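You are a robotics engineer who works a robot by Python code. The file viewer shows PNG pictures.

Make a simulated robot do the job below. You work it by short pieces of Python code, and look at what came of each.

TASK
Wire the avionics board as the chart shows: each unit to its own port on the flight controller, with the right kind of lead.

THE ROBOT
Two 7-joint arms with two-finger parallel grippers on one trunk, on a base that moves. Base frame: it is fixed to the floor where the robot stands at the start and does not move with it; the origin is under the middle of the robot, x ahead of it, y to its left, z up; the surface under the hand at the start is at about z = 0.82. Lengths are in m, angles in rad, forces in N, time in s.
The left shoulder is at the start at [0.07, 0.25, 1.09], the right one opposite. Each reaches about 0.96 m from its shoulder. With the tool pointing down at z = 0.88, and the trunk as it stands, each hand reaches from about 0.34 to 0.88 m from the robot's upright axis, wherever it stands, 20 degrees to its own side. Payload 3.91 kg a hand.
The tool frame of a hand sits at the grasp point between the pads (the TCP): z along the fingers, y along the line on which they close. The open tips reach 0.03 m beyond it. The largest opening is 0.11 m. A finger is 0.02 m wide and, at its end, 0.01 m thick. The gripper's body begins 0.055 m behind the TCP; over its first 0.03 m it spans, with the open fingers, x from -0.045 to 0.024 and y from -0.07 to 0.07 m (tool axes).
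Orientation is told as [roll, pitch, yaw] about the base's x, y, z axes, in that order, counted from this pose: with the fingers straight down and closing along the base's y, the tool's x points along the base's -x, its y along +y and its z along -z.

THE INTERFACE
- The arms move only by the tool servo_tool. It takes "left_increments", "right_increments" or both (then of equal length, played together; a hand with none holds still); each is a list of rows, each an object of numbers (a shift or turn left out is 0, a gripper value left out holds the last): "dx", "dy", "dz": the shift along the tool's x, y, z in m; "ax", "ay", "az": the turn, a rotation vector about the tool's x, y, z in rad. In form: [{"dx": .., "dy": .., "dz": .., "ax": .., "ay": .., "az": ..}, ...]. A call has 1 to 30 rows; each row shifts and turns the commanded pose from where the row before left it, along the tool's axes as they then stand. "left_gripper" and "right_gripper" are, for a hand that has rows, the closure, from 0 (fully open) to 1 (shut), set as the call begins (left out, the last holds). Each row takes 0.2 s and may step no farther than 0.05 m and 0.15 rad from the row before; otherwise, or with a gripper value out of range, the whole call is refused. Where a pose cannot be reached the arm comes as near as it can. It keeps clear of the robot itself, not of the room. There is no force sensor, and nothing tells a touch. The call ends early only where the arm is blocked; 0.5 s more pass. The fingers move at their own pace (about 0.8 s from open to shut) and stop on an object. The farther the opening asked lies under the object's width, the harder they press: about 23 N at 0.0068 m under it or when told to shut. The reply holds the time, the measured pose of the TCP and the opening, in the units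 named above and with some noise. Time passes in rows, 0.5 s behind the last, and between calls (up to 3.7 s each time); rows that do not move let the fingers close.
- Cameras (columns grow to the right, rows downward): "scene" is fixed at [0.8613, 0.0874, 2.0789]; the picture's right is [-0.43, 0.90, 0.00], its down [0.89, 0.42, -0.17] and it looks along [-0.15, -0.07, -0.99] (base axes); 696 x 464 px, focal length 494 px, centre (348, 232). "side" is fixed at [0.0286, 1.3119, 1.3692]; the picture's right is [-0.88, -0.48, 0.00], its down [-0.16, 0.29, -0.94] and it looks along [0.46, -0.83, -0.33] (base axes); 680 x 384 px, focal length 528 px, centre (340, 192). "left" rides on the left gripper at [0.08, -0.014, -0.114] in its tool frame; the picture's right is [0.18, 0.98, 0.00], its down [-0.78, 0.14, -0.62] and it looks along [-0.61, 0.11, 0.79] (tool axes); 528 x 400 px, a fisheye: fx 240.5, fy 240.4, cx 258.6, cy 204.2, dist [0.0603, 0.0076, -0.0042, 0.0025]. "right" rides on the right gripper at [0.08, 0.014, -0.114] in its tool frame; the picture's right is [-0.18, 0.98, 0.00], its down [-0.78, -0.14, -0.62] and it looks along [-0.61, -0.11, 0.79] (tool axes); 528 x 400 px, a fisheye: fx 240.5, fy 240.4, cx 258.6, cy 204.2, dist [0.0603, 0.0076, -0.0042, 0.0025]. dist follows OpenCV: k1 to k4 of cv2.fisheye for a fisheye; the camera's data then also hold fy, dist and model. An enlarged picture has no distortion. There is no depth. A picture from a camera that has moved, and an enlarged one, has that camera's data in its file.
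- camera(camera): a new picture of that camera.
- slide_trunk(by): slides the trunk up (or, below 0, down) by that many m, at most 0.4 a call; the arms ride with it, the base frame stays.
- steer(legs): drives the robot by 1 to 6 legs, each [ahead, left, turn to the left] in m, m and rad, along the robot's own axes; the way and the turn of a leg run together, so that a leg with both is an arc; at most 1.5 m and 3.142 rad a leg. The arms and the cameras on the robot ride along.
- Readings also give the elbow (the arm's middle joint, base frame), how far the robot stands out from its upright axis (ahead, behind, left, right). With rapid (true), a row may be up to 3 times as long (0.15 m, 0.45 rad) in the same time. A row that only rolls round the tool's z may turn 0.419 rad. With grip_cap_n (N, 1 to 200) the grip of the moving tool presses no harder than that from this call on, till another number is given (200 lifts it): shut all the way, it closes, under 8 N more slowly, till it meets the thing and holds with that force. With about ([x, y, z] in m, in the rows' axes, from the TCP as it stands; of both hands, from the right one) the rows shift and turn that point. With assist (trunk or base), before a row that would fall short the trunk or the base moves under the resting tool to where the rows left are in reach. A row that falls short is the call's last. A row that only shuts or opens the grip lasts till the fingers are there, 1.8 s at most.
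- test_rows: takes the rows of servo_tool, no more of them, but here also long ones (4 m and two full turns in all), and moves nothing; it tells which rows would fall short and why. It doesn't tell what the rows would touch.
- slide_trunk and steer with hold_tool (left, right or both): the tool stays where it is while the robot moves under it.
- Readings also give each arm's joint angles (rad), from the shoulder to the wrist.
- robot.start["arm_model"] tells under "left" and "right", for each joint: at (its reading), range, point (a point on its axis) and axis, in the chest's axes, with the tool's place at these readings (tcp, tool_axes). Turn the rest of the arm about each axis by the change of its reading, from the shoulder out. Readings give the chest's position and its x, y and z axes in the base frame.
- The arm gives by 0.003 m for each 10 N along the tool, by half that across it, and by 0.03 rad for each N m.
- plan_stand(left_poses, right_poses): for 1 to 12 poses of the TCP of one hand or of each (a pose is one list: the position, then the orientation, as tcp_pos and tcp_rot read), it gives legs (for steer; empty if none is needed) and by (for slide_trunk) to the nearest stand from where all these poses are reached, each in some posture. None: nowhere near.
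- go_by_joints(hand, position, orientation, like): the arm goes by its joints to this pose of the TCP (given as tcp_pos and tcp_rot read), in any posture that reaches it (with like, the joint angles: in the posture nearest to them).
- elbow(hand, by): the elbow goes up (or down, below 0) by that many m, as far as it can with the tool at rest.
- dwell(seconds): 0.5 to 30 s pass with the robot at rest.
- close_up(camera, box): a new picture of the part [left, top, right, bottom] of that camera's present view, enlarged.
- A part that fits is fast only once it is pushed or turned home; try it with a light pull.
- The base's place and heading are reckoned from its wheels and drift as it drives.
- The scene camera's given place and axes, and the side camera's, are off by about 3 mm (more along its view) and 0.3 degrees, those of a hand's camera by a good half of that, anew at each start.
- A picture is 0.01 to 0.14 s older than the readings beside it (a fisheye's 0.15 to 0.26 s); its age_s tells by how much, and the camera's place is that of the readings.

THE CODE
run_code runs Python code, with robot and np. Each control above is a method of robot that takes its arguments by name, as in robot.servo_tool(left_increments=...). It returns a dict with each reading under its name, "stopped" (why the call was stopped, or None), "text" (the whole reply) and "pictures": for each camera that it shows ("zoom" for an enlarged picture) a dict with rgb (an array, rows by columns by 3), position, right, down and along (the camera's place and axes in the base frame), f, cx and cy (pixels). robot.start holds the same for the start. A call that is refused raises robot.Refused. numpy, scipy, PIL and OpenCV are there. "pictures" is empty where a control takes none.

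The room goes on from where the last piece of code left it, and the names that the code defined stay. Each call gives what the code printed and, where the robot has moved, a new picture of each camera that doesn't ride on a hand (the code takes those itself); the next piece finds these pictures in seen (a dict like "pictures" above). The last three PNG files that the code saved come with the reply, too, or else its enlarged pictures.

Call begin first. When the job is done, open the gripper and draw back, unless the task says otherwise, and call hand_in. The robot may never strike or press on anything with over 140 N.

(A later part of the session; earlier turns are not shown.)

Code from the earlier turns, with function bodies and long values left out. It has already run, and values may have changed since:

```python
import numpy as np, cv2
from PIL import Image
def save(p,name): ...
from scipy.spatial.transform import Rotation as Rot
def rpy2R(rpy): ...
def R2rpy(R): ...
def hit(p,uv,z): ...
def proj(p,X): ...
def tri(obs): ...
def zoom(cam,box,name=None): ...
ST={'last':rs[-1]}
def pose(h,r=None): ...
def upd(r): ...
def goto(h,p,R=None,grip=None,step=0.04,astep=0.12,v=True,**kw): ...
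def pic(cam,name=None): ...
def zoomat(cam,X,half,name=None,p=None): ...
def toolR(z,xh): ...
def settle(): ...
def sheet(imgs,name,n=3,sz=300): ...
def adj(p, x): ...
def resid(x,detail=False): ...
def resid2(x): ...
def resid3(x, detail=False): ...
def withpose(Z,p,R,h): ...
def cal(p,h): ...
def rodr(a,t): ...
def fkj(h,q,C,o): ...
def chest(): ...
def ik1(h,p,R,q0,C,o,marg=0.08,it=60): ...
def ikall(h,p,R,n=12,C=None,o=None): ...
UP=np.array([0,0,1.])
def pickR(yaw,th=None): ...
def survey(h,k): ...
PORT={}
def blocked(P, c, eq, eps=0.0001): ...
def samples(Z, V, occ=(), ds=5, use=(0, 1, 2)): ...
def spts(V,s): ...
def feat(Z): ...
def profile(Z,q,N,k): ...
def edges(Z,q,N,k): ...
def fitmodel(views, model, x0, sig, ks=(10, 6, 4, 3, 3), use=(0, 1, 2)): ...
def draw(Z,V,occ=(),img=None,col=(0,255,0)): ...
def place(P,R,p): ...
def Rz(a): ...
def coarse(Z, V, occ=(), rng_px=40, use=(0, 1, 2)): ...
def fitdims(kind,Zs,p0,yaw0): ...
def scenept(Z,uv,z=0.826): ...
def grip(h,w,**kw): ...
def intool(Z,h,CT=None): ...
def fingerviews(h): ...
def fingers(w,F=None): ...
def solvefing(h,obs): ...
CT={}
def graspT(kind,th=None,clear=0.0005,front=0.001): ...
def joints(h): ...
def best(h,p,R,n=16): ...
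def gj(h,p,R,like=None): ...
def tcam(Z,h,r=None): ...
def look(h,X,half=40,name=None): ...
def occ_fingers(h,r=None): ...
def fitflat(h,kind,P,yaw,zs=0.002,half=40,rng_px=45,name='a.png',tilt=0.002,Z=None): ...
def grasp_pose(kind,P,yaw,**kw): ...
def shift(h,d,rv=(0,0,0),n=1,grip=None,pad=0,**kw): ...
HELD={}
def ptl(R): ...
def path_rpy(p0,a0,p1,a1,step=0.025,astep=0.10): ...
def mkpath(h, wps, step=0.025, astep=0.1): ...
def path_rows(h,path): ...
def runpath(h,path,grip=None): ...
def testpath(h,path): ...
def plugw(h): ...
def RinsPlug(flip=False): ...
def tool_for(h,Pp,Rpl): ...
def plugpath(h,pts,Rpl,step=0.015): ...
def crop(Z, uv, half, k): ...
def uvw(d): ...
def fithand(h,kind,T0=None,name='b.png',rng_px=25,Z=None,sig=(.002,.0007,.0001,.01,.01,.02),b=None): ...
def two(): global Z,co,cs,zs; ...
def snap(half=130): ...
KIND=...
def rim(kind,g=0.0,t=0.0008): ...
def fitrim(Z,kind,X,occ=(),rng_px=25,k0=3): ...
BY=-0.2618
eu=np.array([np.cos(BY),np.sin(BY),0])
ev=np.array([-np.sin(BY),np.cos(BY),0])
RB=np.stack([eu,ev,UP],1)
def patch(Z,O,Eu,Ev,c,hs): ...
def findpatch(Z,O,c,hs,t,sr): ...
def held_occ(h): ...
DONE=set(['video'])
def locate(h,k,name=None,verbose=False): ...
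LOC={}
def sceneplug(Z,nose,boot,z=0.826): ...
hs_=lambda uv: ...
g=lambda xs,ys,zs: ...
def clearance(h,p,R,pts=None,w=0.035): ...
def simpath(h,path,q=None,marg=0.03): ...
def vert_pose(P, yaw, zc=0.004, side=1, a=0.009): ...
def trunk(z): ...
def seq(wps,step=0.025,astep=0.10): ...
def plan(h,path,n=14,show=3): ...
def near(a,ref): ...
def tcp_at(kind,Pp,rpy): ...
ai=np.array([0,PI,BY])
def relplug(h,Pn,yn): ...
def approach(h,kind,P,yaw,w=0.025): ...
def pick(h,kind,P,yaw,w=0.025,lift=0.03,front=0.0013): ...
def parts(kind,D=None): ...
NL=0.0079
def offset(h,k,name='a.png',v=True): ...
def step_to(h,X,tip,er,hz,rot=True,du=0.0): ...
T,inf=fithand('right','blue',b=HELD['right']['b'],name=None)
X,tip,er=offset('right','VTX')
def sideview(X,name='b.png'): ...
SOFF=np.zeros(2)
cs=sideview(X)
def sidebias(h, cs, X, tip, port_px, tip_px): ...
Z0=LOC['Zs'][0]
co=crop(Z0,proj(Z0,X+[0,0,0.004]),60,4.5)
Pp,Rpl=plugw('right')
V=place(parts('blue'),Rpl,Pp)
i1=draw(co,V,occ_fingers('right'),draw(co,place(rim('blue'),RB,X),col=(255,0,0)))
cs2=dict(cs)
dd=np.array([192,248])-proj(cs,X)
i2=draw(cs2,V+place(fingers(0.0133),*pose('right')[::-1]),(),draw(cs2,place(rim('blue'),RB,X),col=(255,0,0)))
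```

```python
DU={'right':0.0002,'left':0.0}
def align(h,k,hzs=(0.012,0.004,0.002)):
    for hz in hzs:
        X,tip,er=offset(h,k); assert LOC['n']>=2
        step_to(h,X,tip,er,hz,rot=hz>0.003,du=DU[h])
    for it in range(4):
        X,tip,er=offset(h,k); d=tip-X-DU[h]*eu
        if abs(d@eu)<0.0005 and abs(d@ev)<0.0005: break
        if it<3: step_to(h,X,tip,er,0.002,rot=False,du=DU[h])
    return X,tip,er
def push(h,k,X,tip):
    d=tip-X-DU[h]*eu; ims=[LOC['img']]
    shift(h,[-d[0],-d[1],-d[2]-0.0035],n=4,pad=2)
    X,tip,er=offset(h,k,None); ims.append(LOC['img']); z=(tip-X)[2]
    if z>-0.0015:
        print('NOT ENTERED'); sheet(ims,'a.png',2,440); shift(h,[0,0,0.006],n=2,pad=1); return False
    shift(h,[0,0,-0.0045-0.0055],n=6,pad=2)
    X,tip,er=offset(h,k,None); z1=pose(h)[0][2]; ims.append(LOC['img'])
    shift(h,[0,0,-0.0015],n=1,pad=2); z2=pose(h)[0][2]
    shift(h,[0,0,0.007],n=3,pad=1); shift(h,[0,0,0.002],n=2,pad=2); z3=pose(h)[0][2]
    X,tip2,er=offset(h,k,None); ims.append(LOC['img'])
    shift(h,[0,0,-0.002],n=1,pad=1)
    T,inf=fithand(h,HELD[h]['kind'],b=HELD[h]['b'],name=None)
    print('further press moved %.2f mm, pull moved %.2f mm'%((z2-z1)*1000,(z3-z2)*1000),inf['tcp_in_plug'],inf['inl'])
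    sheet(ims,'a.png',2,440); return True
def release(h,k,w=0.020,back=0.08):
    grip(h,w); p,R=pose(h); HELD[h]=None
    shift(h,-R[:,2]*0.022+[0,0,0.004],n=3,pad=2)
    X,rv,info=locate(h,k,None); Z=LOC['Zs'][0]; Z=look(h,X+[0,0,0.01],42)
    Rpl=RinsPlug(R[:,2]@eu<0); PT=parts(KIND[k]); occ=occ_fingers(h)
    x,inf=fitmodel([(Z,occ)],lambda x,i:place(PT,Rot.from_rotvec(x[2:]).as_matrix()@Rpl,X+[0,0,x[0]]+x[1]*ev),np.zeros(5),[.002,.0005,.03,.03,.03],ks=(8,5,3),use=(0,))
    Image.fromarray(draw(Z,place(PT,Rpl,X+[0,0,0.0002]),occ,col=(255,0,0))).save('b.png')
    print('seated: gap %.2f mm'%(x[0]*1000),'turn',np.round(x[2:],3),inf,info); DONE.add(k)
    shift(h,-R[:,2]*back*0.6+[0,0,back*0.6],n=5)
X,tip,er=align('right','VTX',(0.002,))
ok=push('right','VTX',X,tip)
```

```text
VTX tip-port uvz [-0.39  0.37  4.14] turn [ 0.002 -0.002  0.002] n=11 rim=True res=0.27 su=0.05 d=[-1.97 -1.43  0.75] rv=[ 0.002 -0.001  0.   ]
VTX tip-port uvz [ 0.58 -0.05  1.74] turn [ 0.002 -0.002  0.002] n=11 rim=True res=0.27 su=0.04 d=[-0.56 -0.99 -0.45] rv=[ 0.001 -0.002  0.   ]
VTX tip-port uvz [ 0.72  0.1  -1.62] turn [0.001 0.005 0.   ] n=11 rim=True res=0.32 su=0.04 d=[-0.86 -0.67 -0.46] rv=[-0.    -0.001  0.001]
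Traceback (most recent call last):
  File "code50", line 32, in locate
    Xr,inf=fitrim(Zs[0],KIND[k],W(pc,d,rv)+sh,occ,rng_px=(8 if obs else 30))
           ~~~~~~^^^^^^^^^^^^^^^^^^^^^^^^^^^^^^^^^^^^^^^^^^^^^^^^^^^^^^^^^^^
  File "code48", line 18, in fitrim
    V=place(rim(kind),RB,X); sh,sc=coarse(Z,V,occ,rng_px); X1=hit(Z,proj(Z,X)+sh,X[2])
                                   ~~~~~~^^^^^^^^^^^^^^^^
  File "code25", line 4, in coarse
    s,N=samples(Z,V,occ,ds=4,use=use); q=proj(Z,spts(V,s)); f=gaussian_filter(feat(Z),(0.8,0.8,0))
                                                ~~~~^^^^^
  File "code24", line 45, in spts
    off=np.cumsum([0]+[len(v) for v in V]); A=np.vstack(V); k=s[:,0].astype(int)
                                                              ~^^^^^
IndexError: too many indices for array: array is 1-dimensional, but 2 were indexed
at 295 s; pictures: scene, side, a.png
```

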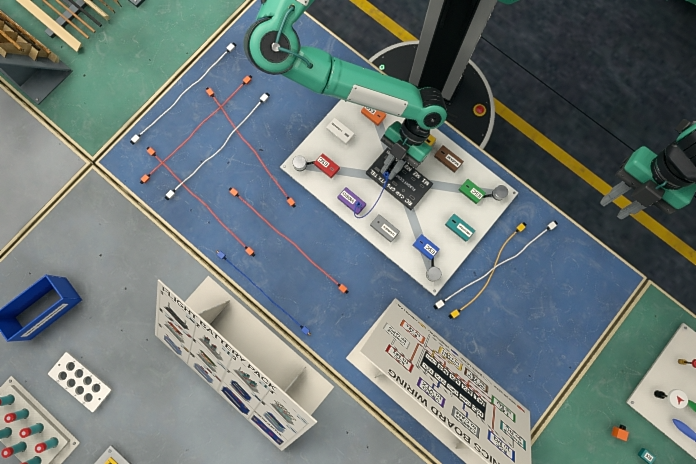

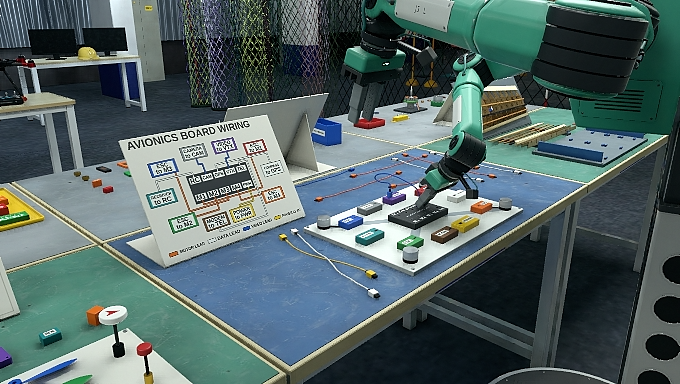

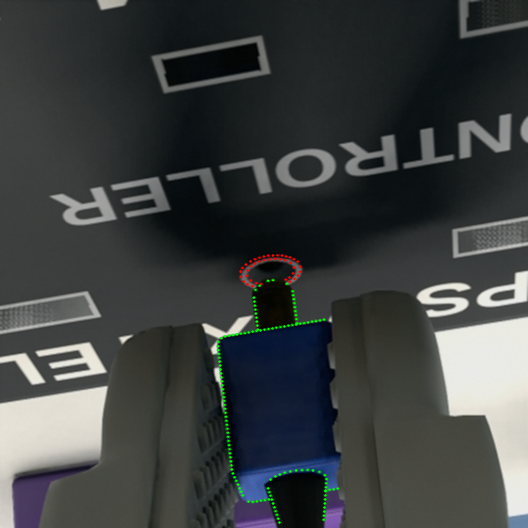

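```python
_fitrim0=fitrim
def fitrim(Z,kind,X,occ=(),rng_px=25,k0=3):
    try: return _fitrim0(Z,kind,X,occ,rng_px,k0)
    except (IndexError,ValueError): return X,dict(inl=0,n=0)
def finish(h,k,ims=None):
    ims=ims or []
    X,tip,er=offset(h,k,None); z1=pose(h)[0][2]; ims.append(LOC['img'])
    shift(h,[0,0,-0.0015],n=1,pad=2); z2=pose(h)[0][2]
    shift(h,[0,0,0.007],n=3,pad=1); shift(h,[0,0,0.002],n=2,pad=2); z3=pose(h)[0][2]
    X,tip2,er=offset(h,k,None); ims.append(LOC['img'])
    shift(h,[0,0,-0.002],n=1,pad=1)
    T,inf=fithand(h,HELD[h]['kind'],b=HELD[h]['b'],name=None)
    print('further press moved %.2f mm, pull moved %.2f mm'%((z2-z1)*1000,(z3-z2)*1000),inf['tcp_in_plug'],inf['inl'])
    sheet(ims,'a.png',2,440); return abs(z3-z2)<0.001 and (tip2-X)[2]<-0.0068
def push(h,k,X,tip):
    d=tip-X-DU[h]*eu; ims=[LOC['img']]
    shift(h,[-d[0],-d[1],-d[2]-0.0035],n=4,pad=2)
    X,tip,er=offset(h,k,None); ims.append(LOC['img']); z=(tip-X)[2]
    if z>-0.0010:
        print('NOT ENTERED'); sheet(ims,'a.png',2,440); shift(h,[0,0,0.006],n=2,pad=1); return False
    shift(h,[0,0,-0.0045-0.0055],n=6,pad=2)
    return finish(h,k,ims)
ok=finish('right','VTX'); print(ok)
```

```text
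VTX tip-port uvz [ 0.7   0.17 -7.88] turn [ 0.003  0.013 -0.001] n=9 rim=False res=0.06 su=0.05 d=[-1.31 -1.98 -0.6 ] rv=[-0.001  0.    -0.004]
VTX tip-port uvz [ 0.57  0.14 -7.76] turn [-0.003 -0.    -0.003] n=9 rim=False res=0.09 su=0.05 d=[-1.22 -1.89 -0.55] rv=[ 0.    -0.002 -0.   ]
further press moved -0.10 mm, pull moved 0.60 mm [-31.52, -0.0, 21.06] 0.63
True
at 298 s; pictures: scene, side, a.png
```

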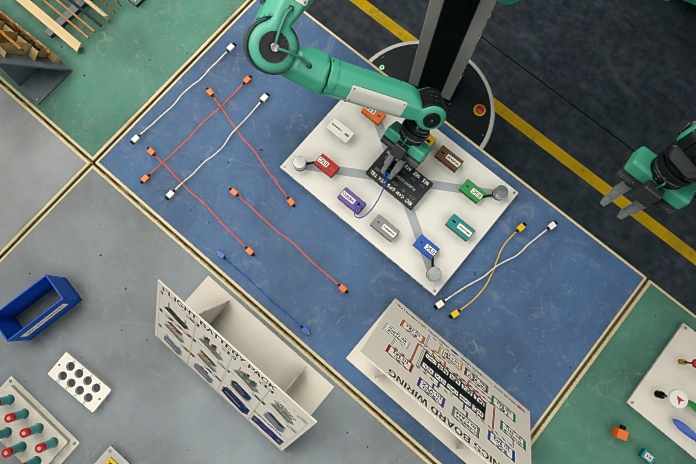

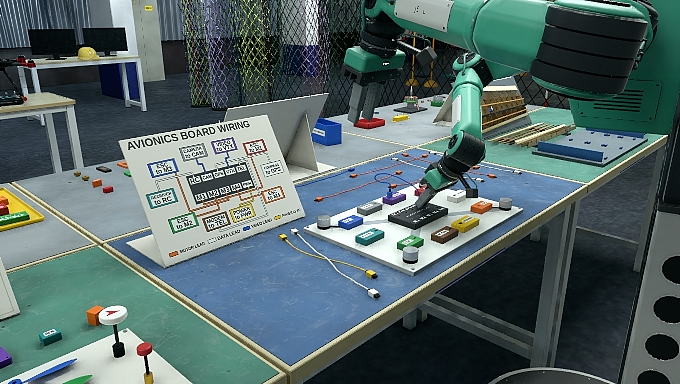

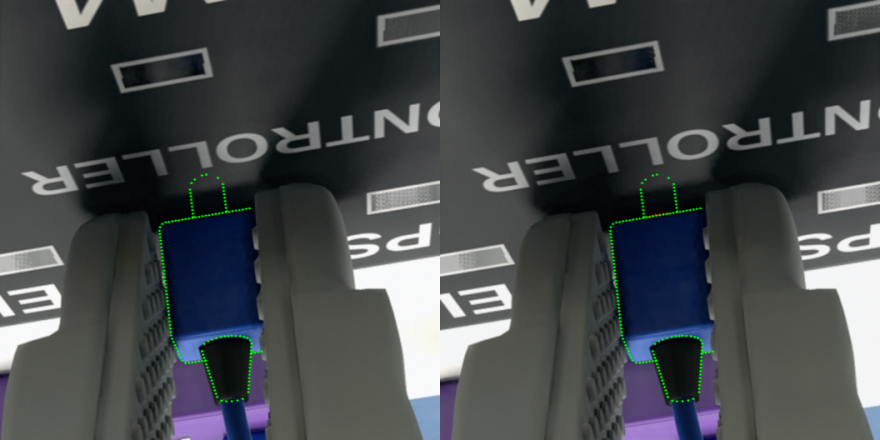

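```python
DU['right']=0.0005
release('right','VTX')
goto('right',[0.45,-0.2,1.1],rpy2R([0,-0.3,BY])); settle()
zoomat('side',PORT['VTX']+[0.05,-0.0,0.03],40,'a.png'); zc=zoom('scene',[110,30,400,350],'c.png')
```

```text
seated: gap 0.73 mm turn [ 0.013  0.018 -0.012] {'n': 83, 'inl': 0.88, 'med': 0.34} n=10 rim=False res=0.05 su=0.05 d=[-1.92 -0.14  0.63] rv=[-0.002 -0.002 -0.001]
right at [ 0.4517 -0.1989  1.0982] err mm [ 1.7  1.1 -1.8] rot err [-0.001  0.007  0.001] w 0.02
at 303 s; pictures: scene, side, b.png, a.png, c.png
```

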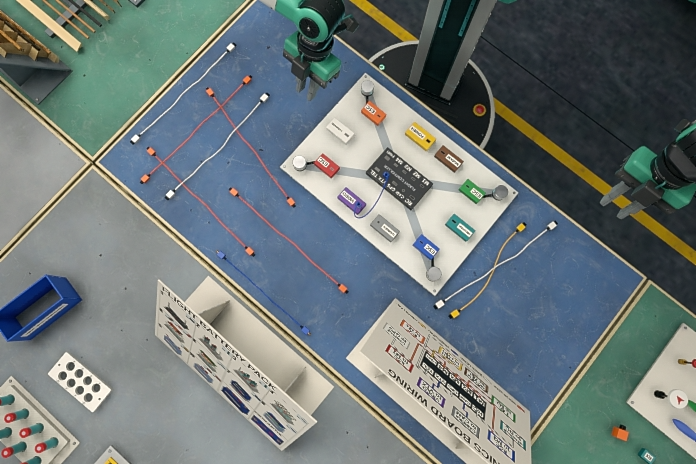

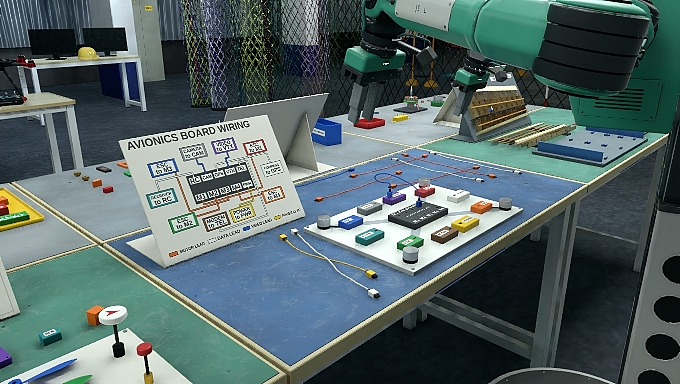

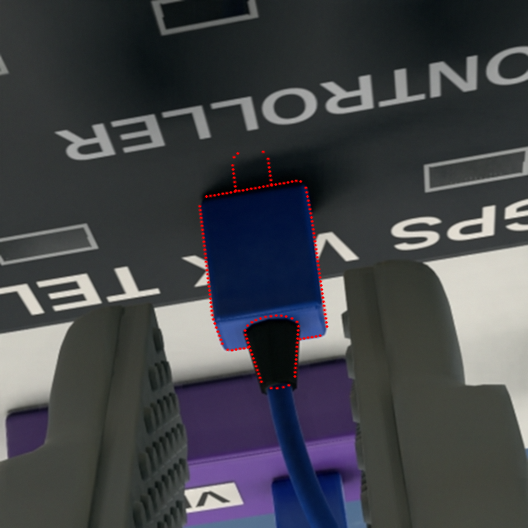

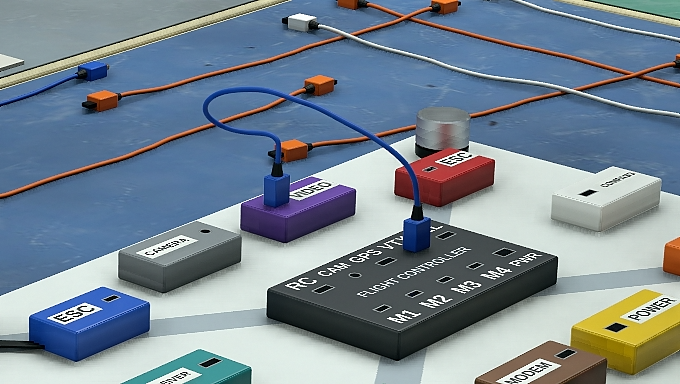

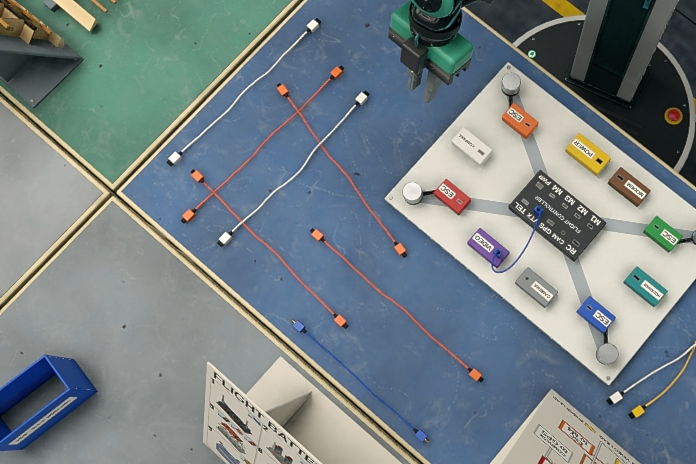

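```python
S=pic('scene')
zA=zoomat('scene',[0.84,-0.24,0.826],38,'a.png',S); zB=zoomat('scene',[0.66,-0.50,0.826],55,'b.png',S); zC=zoomat('scene',[0.60,0.37,0.826],55,'c.png',S)
```

```text
at 303 s; pictures: a.png, b.png, c.png
```

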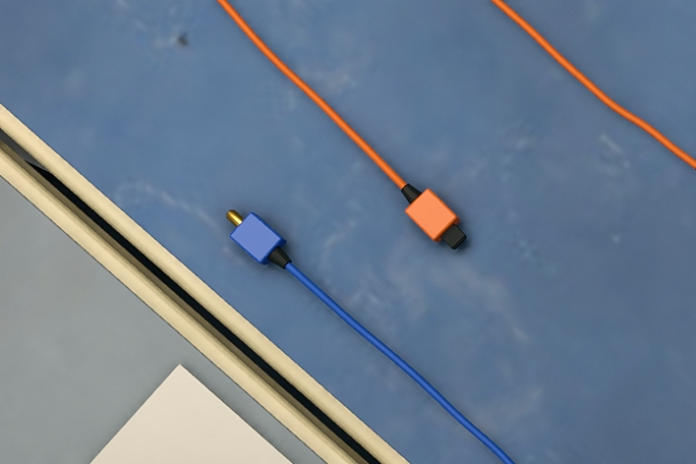

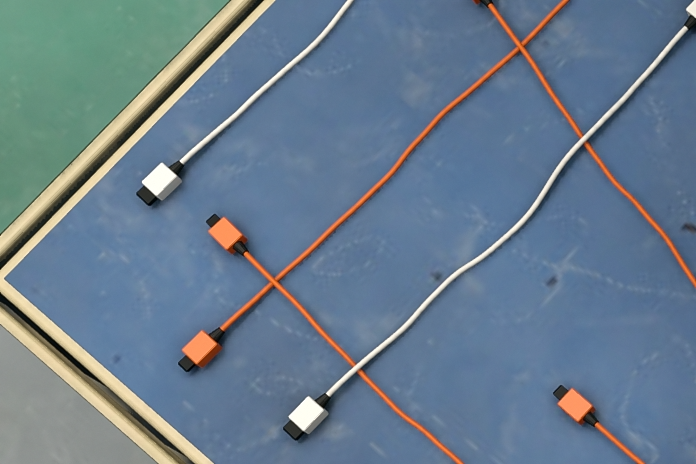

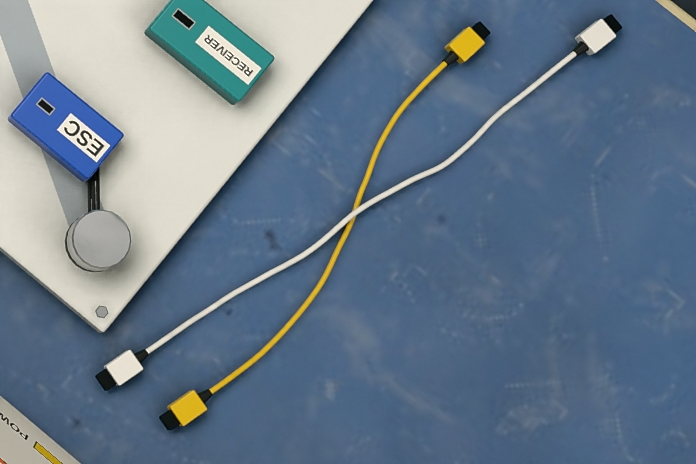

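```python
def any_pose(P,yaw,th,side=1,a=-0.008,zc=0.0015,H=0.010):
    # lowest fingertip corner at a along the plug and zc above its underside
    n=np.array([np.cos(yaw),np.sin(yaw),0]); z=np.sin(th)*n-np.cos(th)*UP; x=side*(np.cos(th)*n+np.sin(th)*UP); R=toolR(z,x)
    cs=[R@np.array([s*0.0105,0,0.030]) for s in (-1,1)]; c=min(cs,key=lambda c:c[2]) if abs(th)>0.05 else R@np.array([0,0,0.03])
    return P+a*n+[0,0,-H/2+zc]-c,R
P,yaw=sceneplug(zA,(228,212),(288,266)); print(P,np.degrees(yaw))
goto('right',[0.55,-0.35,1.15],rpy2R([0,-0.2,BY]))
trunk(1.10)
for th in (-0.35,-0.52):
  for side in (1,-1):
    pg,Rg_=any_pose(P,yaw,th,side); o_=ikall('right',pg,Rg_,12); print(th,side,R2rpy(Rg_),round(clearance('right',pg,Rg_),3),[(round(m,2),np.round(q,2)) for m,q,_ in o_[:2]])
```

```text
[ 0.8486 -0.2801  0.826 ] -105.61096004255496
right at [ 0.5507 -0.3509  1.1496] err mm [ 0.7 -0.9 -0.4] rot err [ 0.003 -0.003  0.003] w 0.02
chest [0.0034, 0.0004, 1.1011] [0.4525 0.4511 1.2002] [ 0.5507 -0.3508  1.152 ]
-0.35 1 [ 0.     -0.35    1.2983] 0.008 []
-0.35 -1 [ 0.      0.35   -1.8433] 0.008 []
-0.52 1 [ 0.     -0.52    1.2983] 0.022 [(np.float64(0.23), array([ 1.44,  0.28, -1.42,  0.27,  1.95, -1.37, -1.39])), (np.float64(0.23), array([ 1.41,  0.28, -1.22,  0.27,  1.74, -1.39, -1.39]))]
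-0.52 -1 [ 0.      0.52   -1.8433] 0.022 [(np.float64(0.23), array([ 1.4 ,  0.04,  1.09,  0.26,  2.6 ,  1.54, -1.6 ])), (np.float64(0.23), array([ 1.44,  0.28, -1.43,  0.26, -1.19,  1.37, -1.4 ]))]
at 310 s; pictures: scene, side
```

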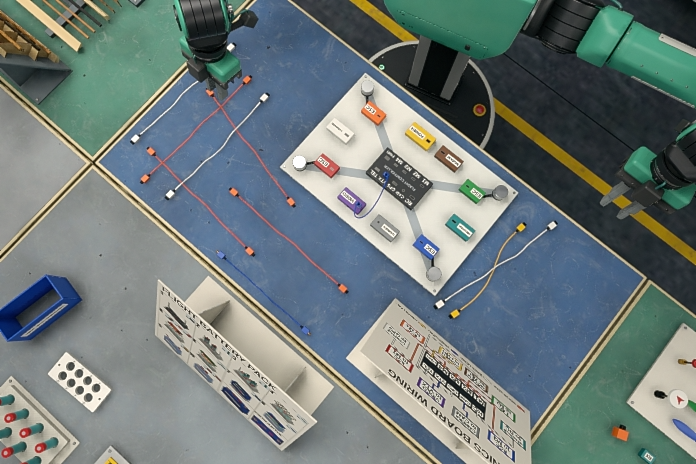

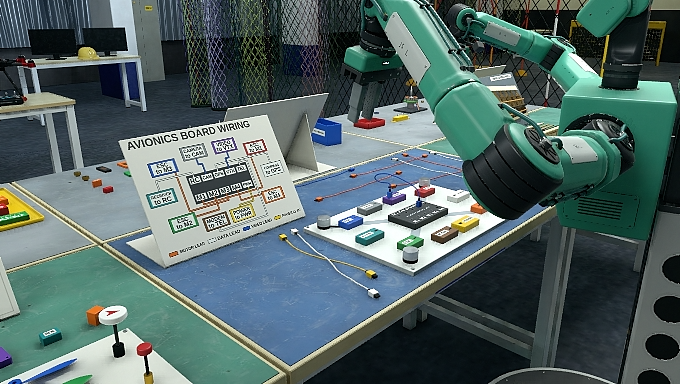

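```python
th=-0.75
pg,Rg_=any_pose(P,yaw,th,-1); ag=R2rpy(Rg_)
Pd=np.array([0.66,-0.255,0.826]); yd=np.radians(-125); pd,Rd=any_pose(Pd,yd,th,-1); ad=near(R2rpy(Rd),ag[2])
wps=[((0.62,-0.33,1.08),ag),(pg+[-0.02,0,0.08],ag),(pg,ag),(pg+[-0.01,0,0.05],ag),(pd+[0,0,0.05],ad),(pd,ad)]
path=seq(wps); res=plan('right',path); print(joints('right'))
gj('right',*path[0],res[0][1])
print(testpath('right',mkpath('right',wps[1:])))
runpath('right',mkpath('right',[wps[1],(pg+[0,0,0.03],ag)]),grip=1-0.03/0.11); settle()
P,yaw,inf=fitflat('right','blue',P,yaw); print(P,yaw,inf)
```

```text
start [ 1.83  1.13 -1.62  1.59 -0.9   1.25 -0.87] {'ok': True, 'margin': np.float64(0.23), 'elbow': np.float64(1.05), 'clear': np.float64(0.032), 'q': array([ 1.61,  1.  , -1.91,  1.7 , -1.25,  0.55, -0.49])}
start [ 1.63  1.12 -1.35  1.59  2.15 -1.32  2.33] {'ok': True, 'margin': np.float64(0.23), 'elbow': np.float64(1.04), 'clear': np.float64(0.032), 'q': array([ 1.38,  1.03, -1.6 ,  1.7 ,  1.74, -0.68,  2.71])}
start [ 1.34  1.06 -0.94  1.59  1.99 -1.46  2.4 ] {'ok': True, 'margin': np.float64(0.23), 'elbow': np.float64(0.99), 'clear': np.float64(0.032), 'q': array([ 1.04,  0.99, -1.13,  1.7 ,  1.56, -0.88,  2.73])}
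[ 2.115  1.04  -1.634  1.806 -1.377  1.792 -2.112]
right joints [ 1.84  1.13 -1.62  1.6  -0.89  1.25 -0.87] err mm [ 0.7 -0.4 -1.2] elbow [0.2498, -0.6031, 1.1486]
every row is in reach
right at [ 0.8472 -0.2858  0.8846] err mm [-0.1 -1.1  3. ] rot err [-0.001 -0.004 -0.002] q [ 1.46  0.43 -1.56  0.45 -0.84  1.29 -1.43] w 0.0301
[ 0.8469 -0.2811  0.8252] -1.837147169378594 {'n': 130, 'inl': 0.89, 'med': 0.34, 'tilt': [-0.0, -0.0]}
at 316 s; pictures: scene, side, a.png
```

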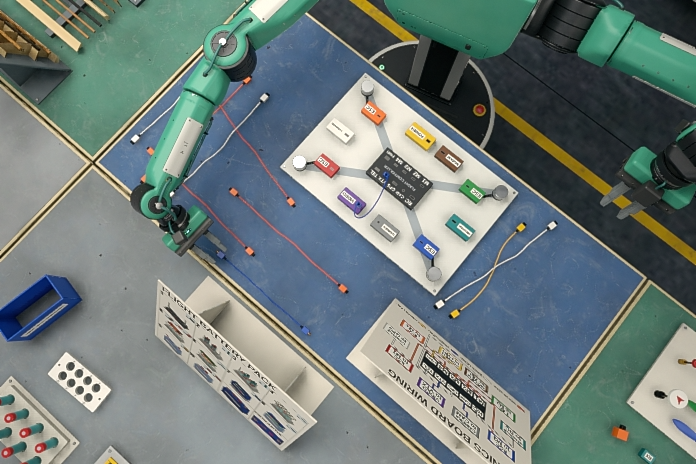

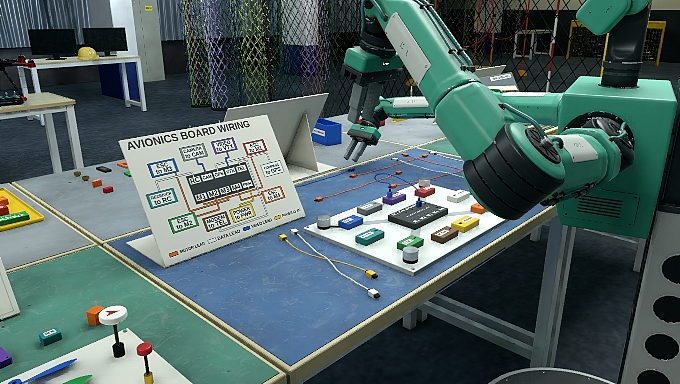

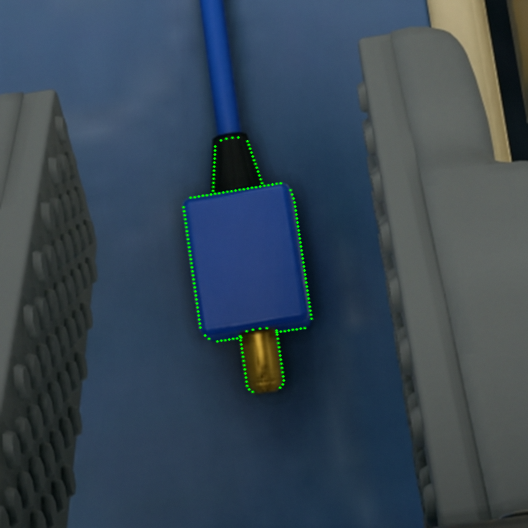

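```python
pg,Rg_=any_pose(P,yaw,th,-1,a=-0.007,zc=0.001); ag=R2rpy(Rg_)
goto('right',pg+[0,0,0.008],Rg_,grip=1-0.025/0.11); settle()
P,yaw,inf=fitflat('right','blue',P,yaw,name=None,rng_px=28); pg,Rg_=any_pose(P,yaw,th,-1,a=-0.007,zc=0.001)
shift('right',pg-pose('right')[0],n=2,pad=1); r=grip('right',0); print(r['right_width']); assert 0.011<r['right_width']<0.0145
zg=pose('right')[0][2]; pd[2]=zg
path=mkpath('right',[(pg+[-0.01,0,0.05],ag),(pd+[0,0,0.05],ad),(pd+[0,0,0.0008],ad)],step=0.015); runpath('right',path)
grip('right',0.03); shift('right',[0,0,0.04],n=3); shift('right',[-0.03,-0.05,0.12],n=4)
S=pic('scene'); zA=zoomat('scene',[0.78,-0.12,0.826],55,'a.png',S)
```

```text
right at [ 0.8463 -0.2867  0.857 ] err mm [ 0.9 -0.1 -1.3] rot err [-0.002 -0.002 -0.002] w 0.0251
0.0129
right at [ 0.6561 -0.2576  0.8527] err mm [-1.2  1.3  0. ] rot err [0.    0.004 0.003] q [ 1.59  1.01 -1.89  1.72 -1.28  0.56 -0.46] w 0.0129
at 327 s; pictures: scene, side, a.png
```

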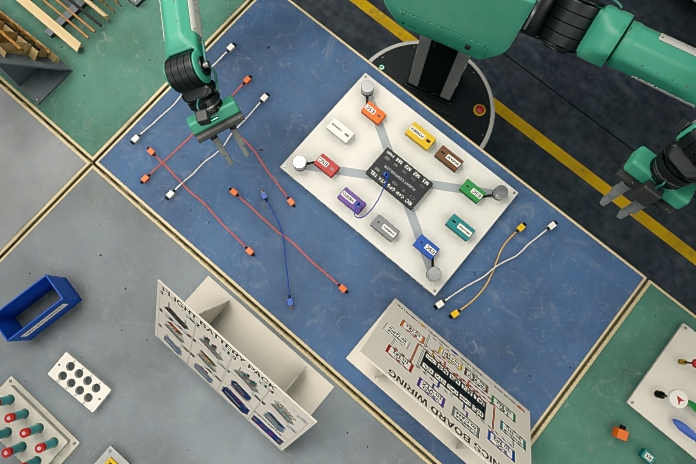

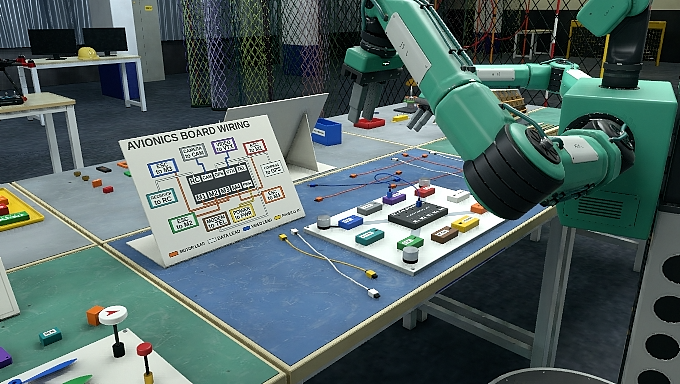

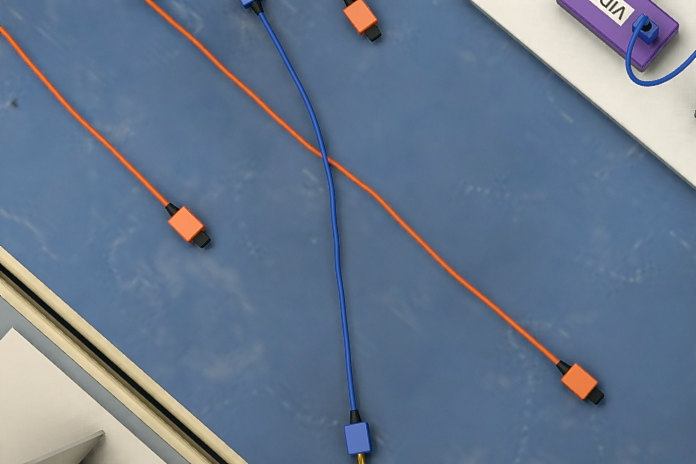

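```python
zA=zoomat('scene',[0.89,-0.06,0.826],38,'a.png',S)
P,yaw=sceneplug(zA,proj(zA,[0.90,-0.052,0.826]),proj(zA,[0.87,-0.069,0.826]))
def autoplug(Z,kind,c,yaws=np.arange(0,360,10),rng_px=45,z=0.826):
    # find a flat plug near c in a scene close-up
    PT=parts(kind); b=None; c=np.r_[c[:2],z]-[-0.0068,0.001,0]
    for y in np.radians(yaws):
        n=np.array([np.cos(y),np.sin(y),0]); Pd=c+0.009*n
        V=place(PT,Rz(y),Pd); s,N=samples(Z,V,(),ds=2.5)
        sh,sc=coarse(Z,V,(),rng_px)
        if b is None or sc>b[0]: b=(sc,hit(Z,proj(Z,Pd)+sh,z),y)
    Image.fromarray(draw(Z,place(PT,Rz(b[2]),b[1]))).save('a.png')
    return b[1]+[-0.0068,0.001,0],(b[2]+np.pi)%(2*np.pi)-np.pi
P,yaw=autoplug(zA,'blue',[0.883,-0.06],np.arange(0,60,5)); print(P,np.degrees(yaw))
trunk(1.24)
pt,Rt=grasp_pose('blue',P,yaw); ap=near(R2rpy(Rt),-2); pc=PORT['camera']
wps=[(pt+[-0.1,-0.05,0.22],ap),(pt+[0,0,0.035],ap),(pt,ap),(pt+[-0.04,-0.03,0.12],ap),((0.75,-0.14,1.14),ap*[1,0.6,1]),((0.74,-0.08,1.14),(0,-0.2,BY)),(tcp_at('blue',(0.81,-0.025,1.09),ai),ai),(tcp_at('blue',pc+[0,0,0.04],ai),ai),(tcp_at('blue',pc,ai),ai)]
path=seq(wps); res=plan('right',path); print(joints('right'))
```

```text
[ 0.888  -0.0546  0.826 ] 35.000000000000014
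chest [0.0029, 0.0004, 1.2392] [0.4504 0.4508 1.1975] [ 0.6257 -0.3089  1.0107]
start [ 1.17  0.64 -1.14  1.58 -2.16  0.82  0.32] {'ok': True, 'margin': np.float64(0.24), 'elbow': np.float64(1.05), 'clear': np.float64(0.06), 'q': array([ 1.31,  0.1 , -1.81,  1.58, -2.43,  1.5 , -1.23])}
start [ 0.75  0.2  -0.32  1.58 -2.5   1.28 -0.17] {'ok': True, 'margin': np.float64(0.03), 'elbow': np.float64(0.96), 'clear': np.float64(0.06), 'q': array([ 1.04,  0.12, -1.48,  1.58, -2.71,  1.66, -1.48])}
start [ 0.73 -0.31  0.25  1.58  0.21 -1.51  2.46] {'ok': True, 'margin': np.float64(0.03), 'elbow': np.float64(0.96), 'clear': np.float64(0.06), 'q': array([ 1.04,  0.12, -1.48,  1.58,  0.43, -1.66,  1.66])}
[ 1.639  1.161 -1.887  1.787 -1.211  0.634 -0.567]
at 330 s; pictures: scene, side, a.png
```

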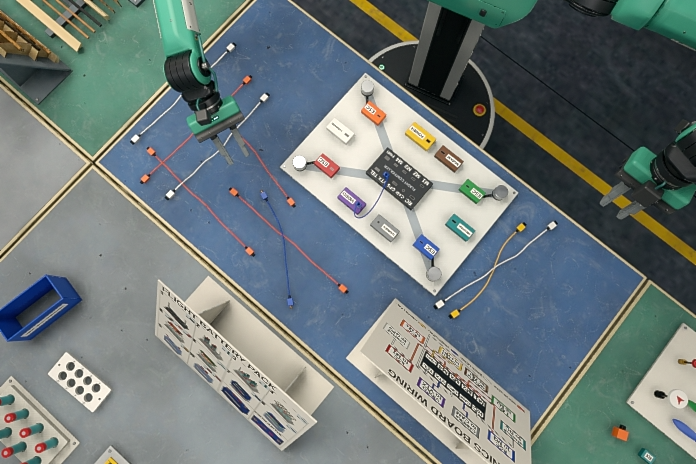

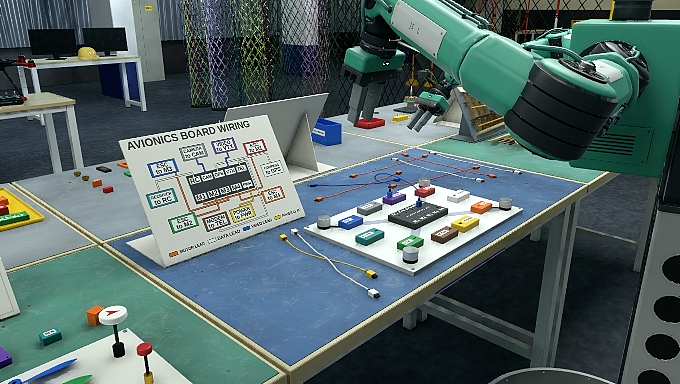

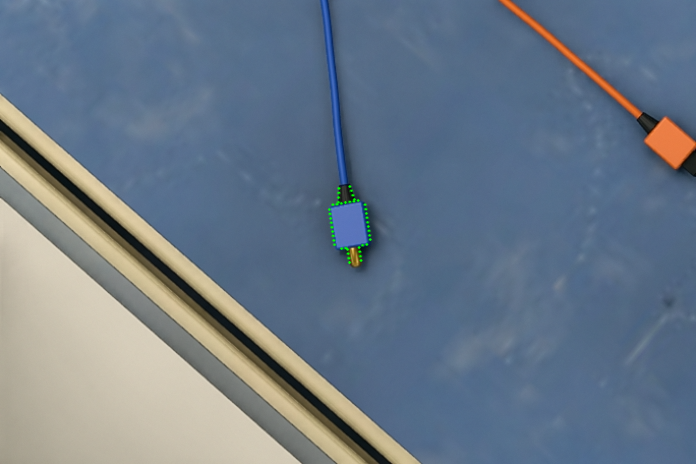

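```python
gj('right',*path[0],res[0][1])
print(testpath('right',mkpath('right',wps[1:])))
P,yaw,inf=approach('right','blue',P,yaw); assert inf['inl']>0.55
pick('right','blue',P,yaw)
path=mkpath('right',wps[3:7],step=0.015,astep=0.08); t=testpath('right',path); print(t); assert 'every row' in t
runpath('right',path); upd(robot.dwell(seconds=5))
p,R=pose('right'); zs=zoomat('side',p+[0.03,0,-0.1],65,'c.png')
```

```text
right joints [ 1.16  0.64 -1.12  1.6  -2.16  0.84  0.32] err mm [ 0.1  0.6 -0.8] elbow [0.3781, -0.4731, 1.1195]
every row is in reach
hover [ 0.8882 -0.0558  0.8268] 0.61 {'n': 128, 'inl': 0.8, 'med': 0.41, 'tilt': [-0.0, 0.0]}
low [ 0.8866 -0.0562  0.8257] 0.611 {'n': 145, 'inl': 0.74, 'med': 0.42, 'tilt': [-0.0, 0.0]}
  tcp in plug [-32.44  -0.16  22.79] err [ 0.54  0.16 -1.99] 0.79
  tcp in plug [-31.42  -0.19  21.23] err [-0.48  0.19 -0.42] 0.78
  tcp in plug [-31.69   0.58  20.38] err [-0.21 -0.58  0.42] 0.78
width 0.0131
in hand {'n': 82, 'inl': 0.94, 'med': 0.51, 'tcp_in_plug': [-32.49, 0.1, 20.81], 'rot': [-0.003, 0.0, 0.005]} 0.0131
every row is in reach
right at [ 0.7895 -0.0203  1.1215] err mm [ 0.1 -0.8 -0.1] rot err [-0.    -0.006  0.003] q [ 1.62  0.17 -1.55  1.19 -2.13  1.44 -1.83] w 0.0131
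at 360 s; pictures: scene, side, a.png, b.png, c.png
```

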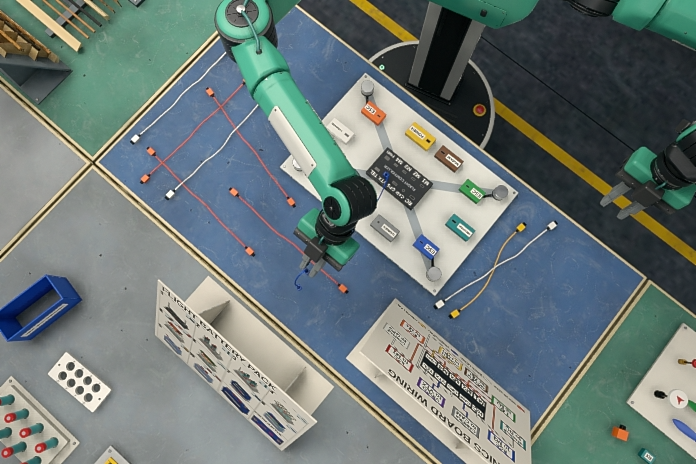

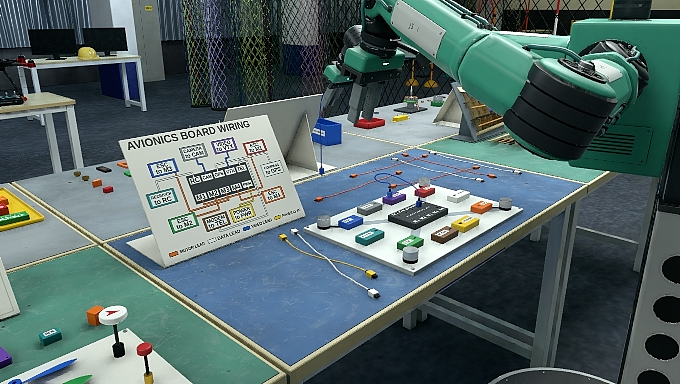

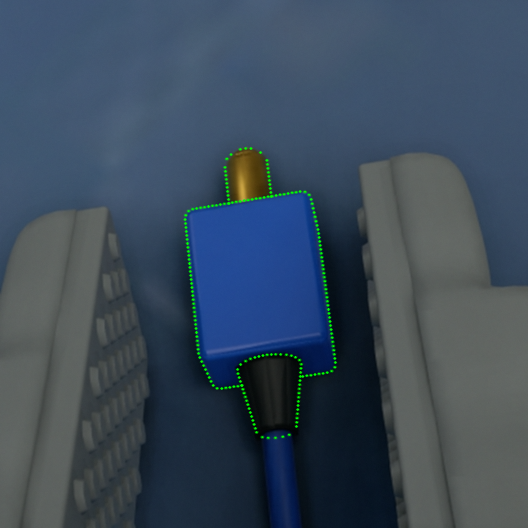

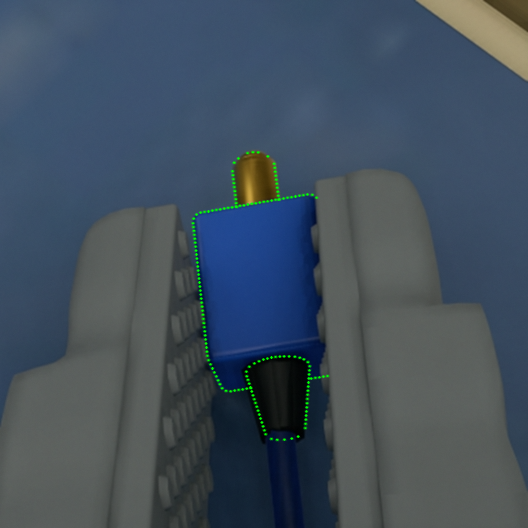

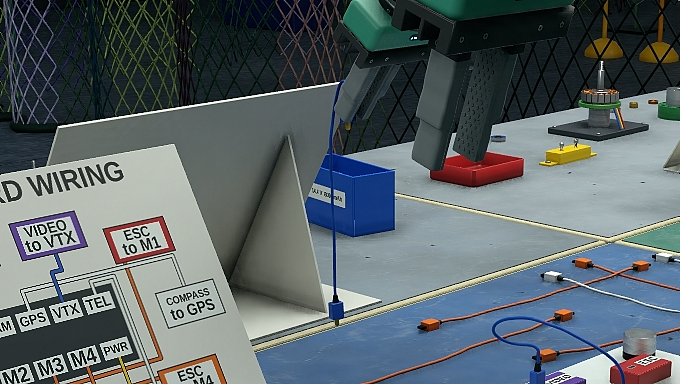

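```python
F,e=tri([(zs,(337,326)),(seen['scene'],(298,287))]); F+=[-0.005,0.001,-0.003]; Pp,_=plugw('right'); print(F,e,F-Pp)
def landing(h,F,port,hover=0.04,start=0.006):
    Pp,_=plugw(h); hang=Pp[2]-F[2]; z0=0.821+hang+start; D=np.linalg.norm(port[:2]-Pp[:2]); z1=port[2]+hover
    pts=[np.r_[Pp[:2],z0]]
    for s in (0.15,0.3,0.45,0.6,0.75,0.88,1.0):
        f=0.35*s+0.65*s**2.0
        pts.append(np.r_[Pp[:2]+(port[:2]-Pp[:2])*s,z0+(z1-z0)*f])
    return pts
pts=landing('right',F,pc); print(np.array(pts))
runpath('right',plugpath('right',pts[:1],RinsPlug(),0.006)); upd(robot.dwell(seconds=2))
path=plugpath('right',pts[1:],RinsPlug(),0.006); print(testpath('right',path)); runpath('right',path); settle()
T,inf=fithand('right','blue',b=HELD['right']['b'],name=None); print(inf)
X,tip,er=offset('right','camera','b.png')
zoomat('scene',pc+[0.1,-0.03,0],50,'a.png');
```

```text
[ 0.8412 -0.0541  0.8632] [array([-0.5,  0. ]), array([-0. , -0.2])] [ 0.0312 -0.0286 -0.226 ]
[[ 0.81   -0.0255  1.053 ]
 [ 0.7795 -0.0135  1.0421]
 [ 0.749  -0.0014  1.0264]
 [ 0.7186  0.0106  1.0059]
 [ 0.6881  0.0226  0.9807]
 [ 0.6577  0.0347  0.9507]
 [ 0.6313  0.0451  0.9208]
 [ 0.6069  0.0548  0.8901]]
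right at [ 0.7902 -0.0202  1.085 ] err mm [ 0.4  0.2 -0.5] rot err [ 0.007  0.004 -0.002] q [ 1.58  0.17 -1.57  1.18 -2.15  1.4  -1.8 ] w 0.0131
every row is in reach
right at [0.5855 0.0563 0.9218] err mm [-1.3 -3.6 -0.8] rot err [-0.004 -0.002 -0.003] q [ 1.35  0.12 -1.74  1.66 -2.4   1.58 -1.24] w 0.0131
{'n': 82, 'inl': 0.8, 'med': 0.54, 'tcp_in_plug': [-32.39, 0.11, 20.82], 'rot': [0.003, -0.004, 0.003]}
camera tip-port uvz [ 0.46 -2.07 31.55] turn [0.004 0.002 0.004] n=5 rim=True res=0.01 su=0.24 d=[-0.59 -2.06 -0.27] rv=[-0.     0.     0.001]
at 375 s; pictures: scene, side, b.png, a.png
```

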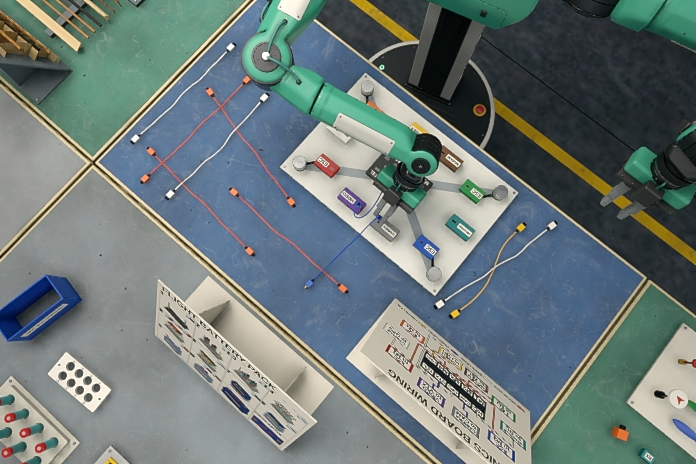

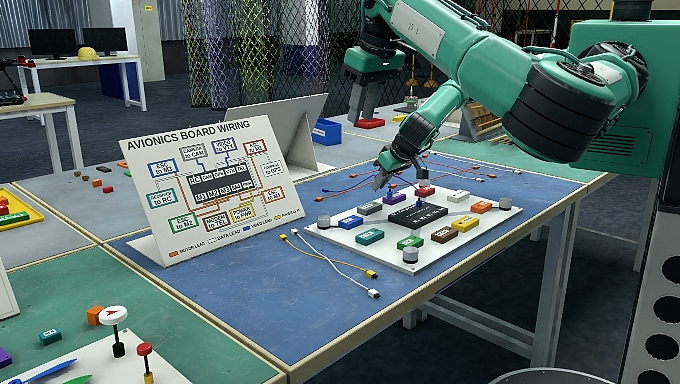

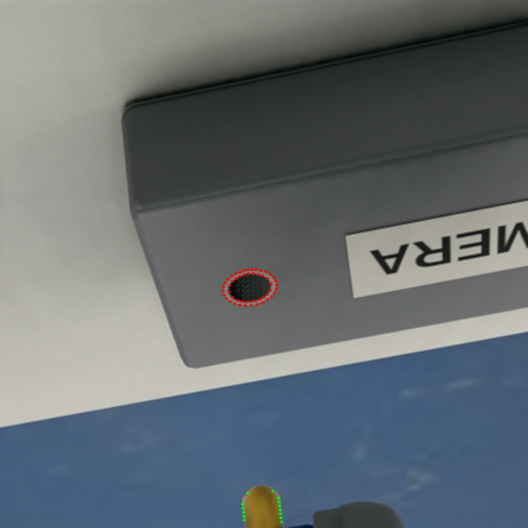

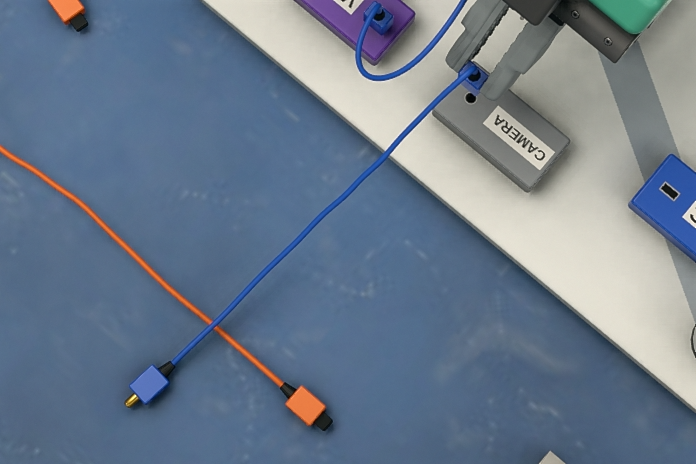

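```python
SOFF=np.array([-8.3,-9.0])
X,tip,er=align('right','camera',(0.012,0.004,0.003))
def sidecheck(h,k,X,name='b.png'):
    cs=sideview(X,None); Pp,Rpl=plugw(h); V=place(parts(KIND[k]),Rpl,Pp)+place(fingers(ST['last'][h+'_width']),*pose(h)[::-1])
    Xs,inf=fitrim(cs,KIND[k],X+0*UP if False else hit(cs,proj(cs,X)+9*SOFF,X[2]),(),rng_px=50,k0=10)
    c2=dict(cs); dd=proj(cs,Xs)-proj(cs,X); c2['cx']+=dd[0]; c2['cy']+=dd[1]
    img=draw(c2,V,(),draw(c2,place(rim(KIND[k]),RB,X),col=(255,0,0))); Image.fromarray(img).save(name); print('side scale px/mm',round(cs['f']/np.linalg.norm(X-cs['position'])/1000,1))
sidecheck('right','camera',X)
```

```text
camera tip-port uvz [ 0.25 -2.06 31.69] turn [0.004 0.002 0.006] n=5 rim=True res=0.05 su=0.24 d=[-0.37 -2.07 -0.42] rv=[-0.001  0.     0.004]
camera tip-port uvz [ 1.67  0.11 12.3 ] turn [ 0.004  0.001 -0.008] n=5 rim=True res=0.02 su=0.25 d=[-1.48 -1.28  0.73] rv=[-0.001  0.    -0.002]
camera tip-port uvz [-0.62 -0.6   4.23] turn [-0.002 -0.007  0.004] n=5 rim=True res=0.08 su=0.25 d=[-0.64  0.32 -0.48] rv=[-0.002  0.    -0.001]
camera tip-port uvz [-0.11 -0.15  2.58] turn [-0.003 -0.004  0.002] n=5 rim=True res=0.14 su=0.25 d=[-0.66 -0.64  0.03] rv=[-0.001  0.    -0.001]
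camera tip-port uvz [1.43 0.69 2.26] turn [-0.003 -0.004  0.002] n=5 rim=True res=0.04 su=0.24 d=[-0.91 -0.11  0.15] rv=[-0.002  0.    -0.001]
camera tip-port uvz [ 0.89 -0.13  1.32] turn [-0.003 -0.004  0.003] n=5 rim=True res=0.09 su=0.25 d=[-2.01  0.28  0.79] rv=[-0.001  0.    -0.001]
side scale px/mm 20.6
at 379 s; pictures: scene, side, a.png, b.png
```

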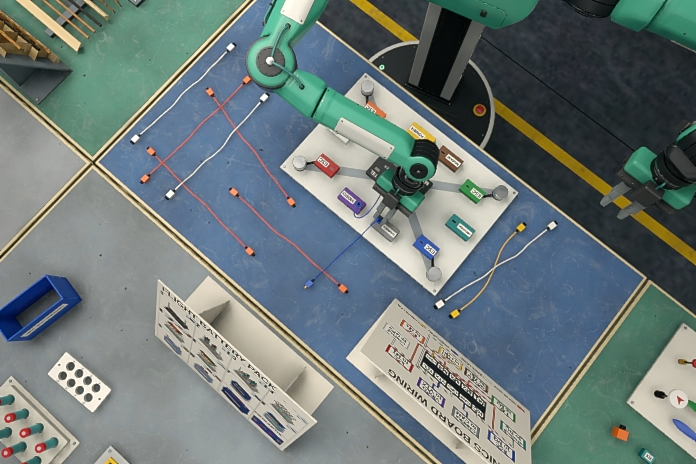

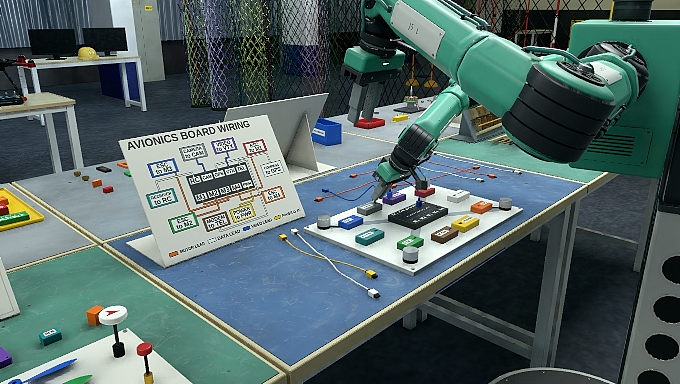

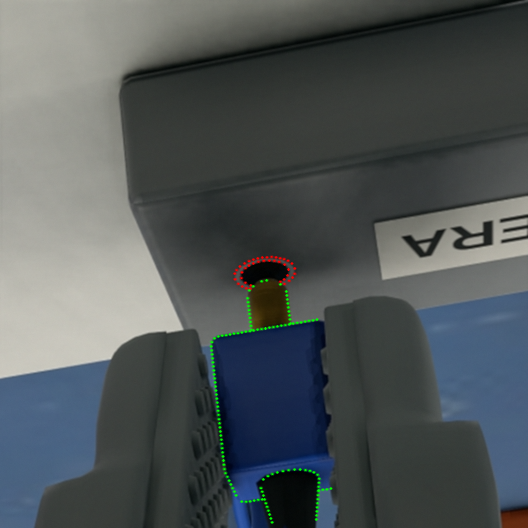

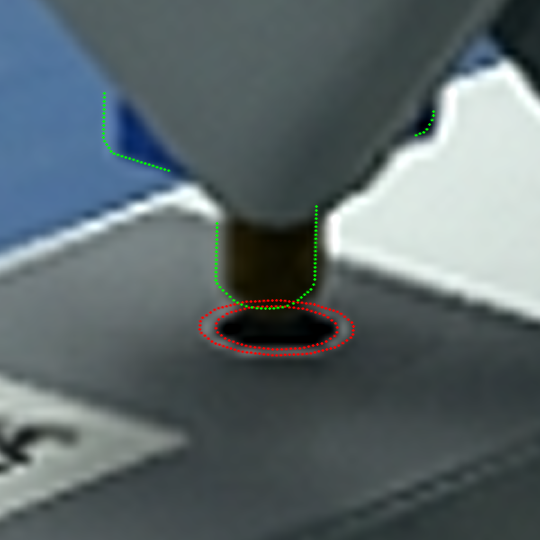

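```python
DU['right']=0.00055
ok=push('right','camera',X,tip); print(ok)
if ok:
    release('right','camera'); goto('right',[0.55,-0.25,1.12],rpy2R([0,-0.3,BY])); settle()
    S=pic('scene'); zA=zoomat('scene',[0.75,0.0,0.826],50,'c.png',S)
```

```text
camera tip-port uvz [-0.16 -0.14 -1.51] turn [-0.001  0.002  0.008] n=4 rim=True res=0.06 su=0.25 d=[-0.92  0.18  0.64] rv=[-0.003  0.001  0.004]
camera tip-port uvz [-0.37 -0.13 -7.78] turn [0.001 0.008 0.006] n=3 rim=False res=0.02 su=0.62 d=[-1.5  -1.37 -0.06] rv=[-0.  0.  0.]
camera tip-port uvz [-0.51 -0.14 -7.69] turn [-0.002 -0.01   0.002] n=3 rim=False res=0.01 su=0.61 d=[-0.56  1.02  0.78] rv=[ 0. -0. -0.]
further press moved -0.10 mm, pull moved 1.40 mm [-32.11, 0.15, 20.81] 0.6
False
at 385 s; pictures: scene, side, a.png
```

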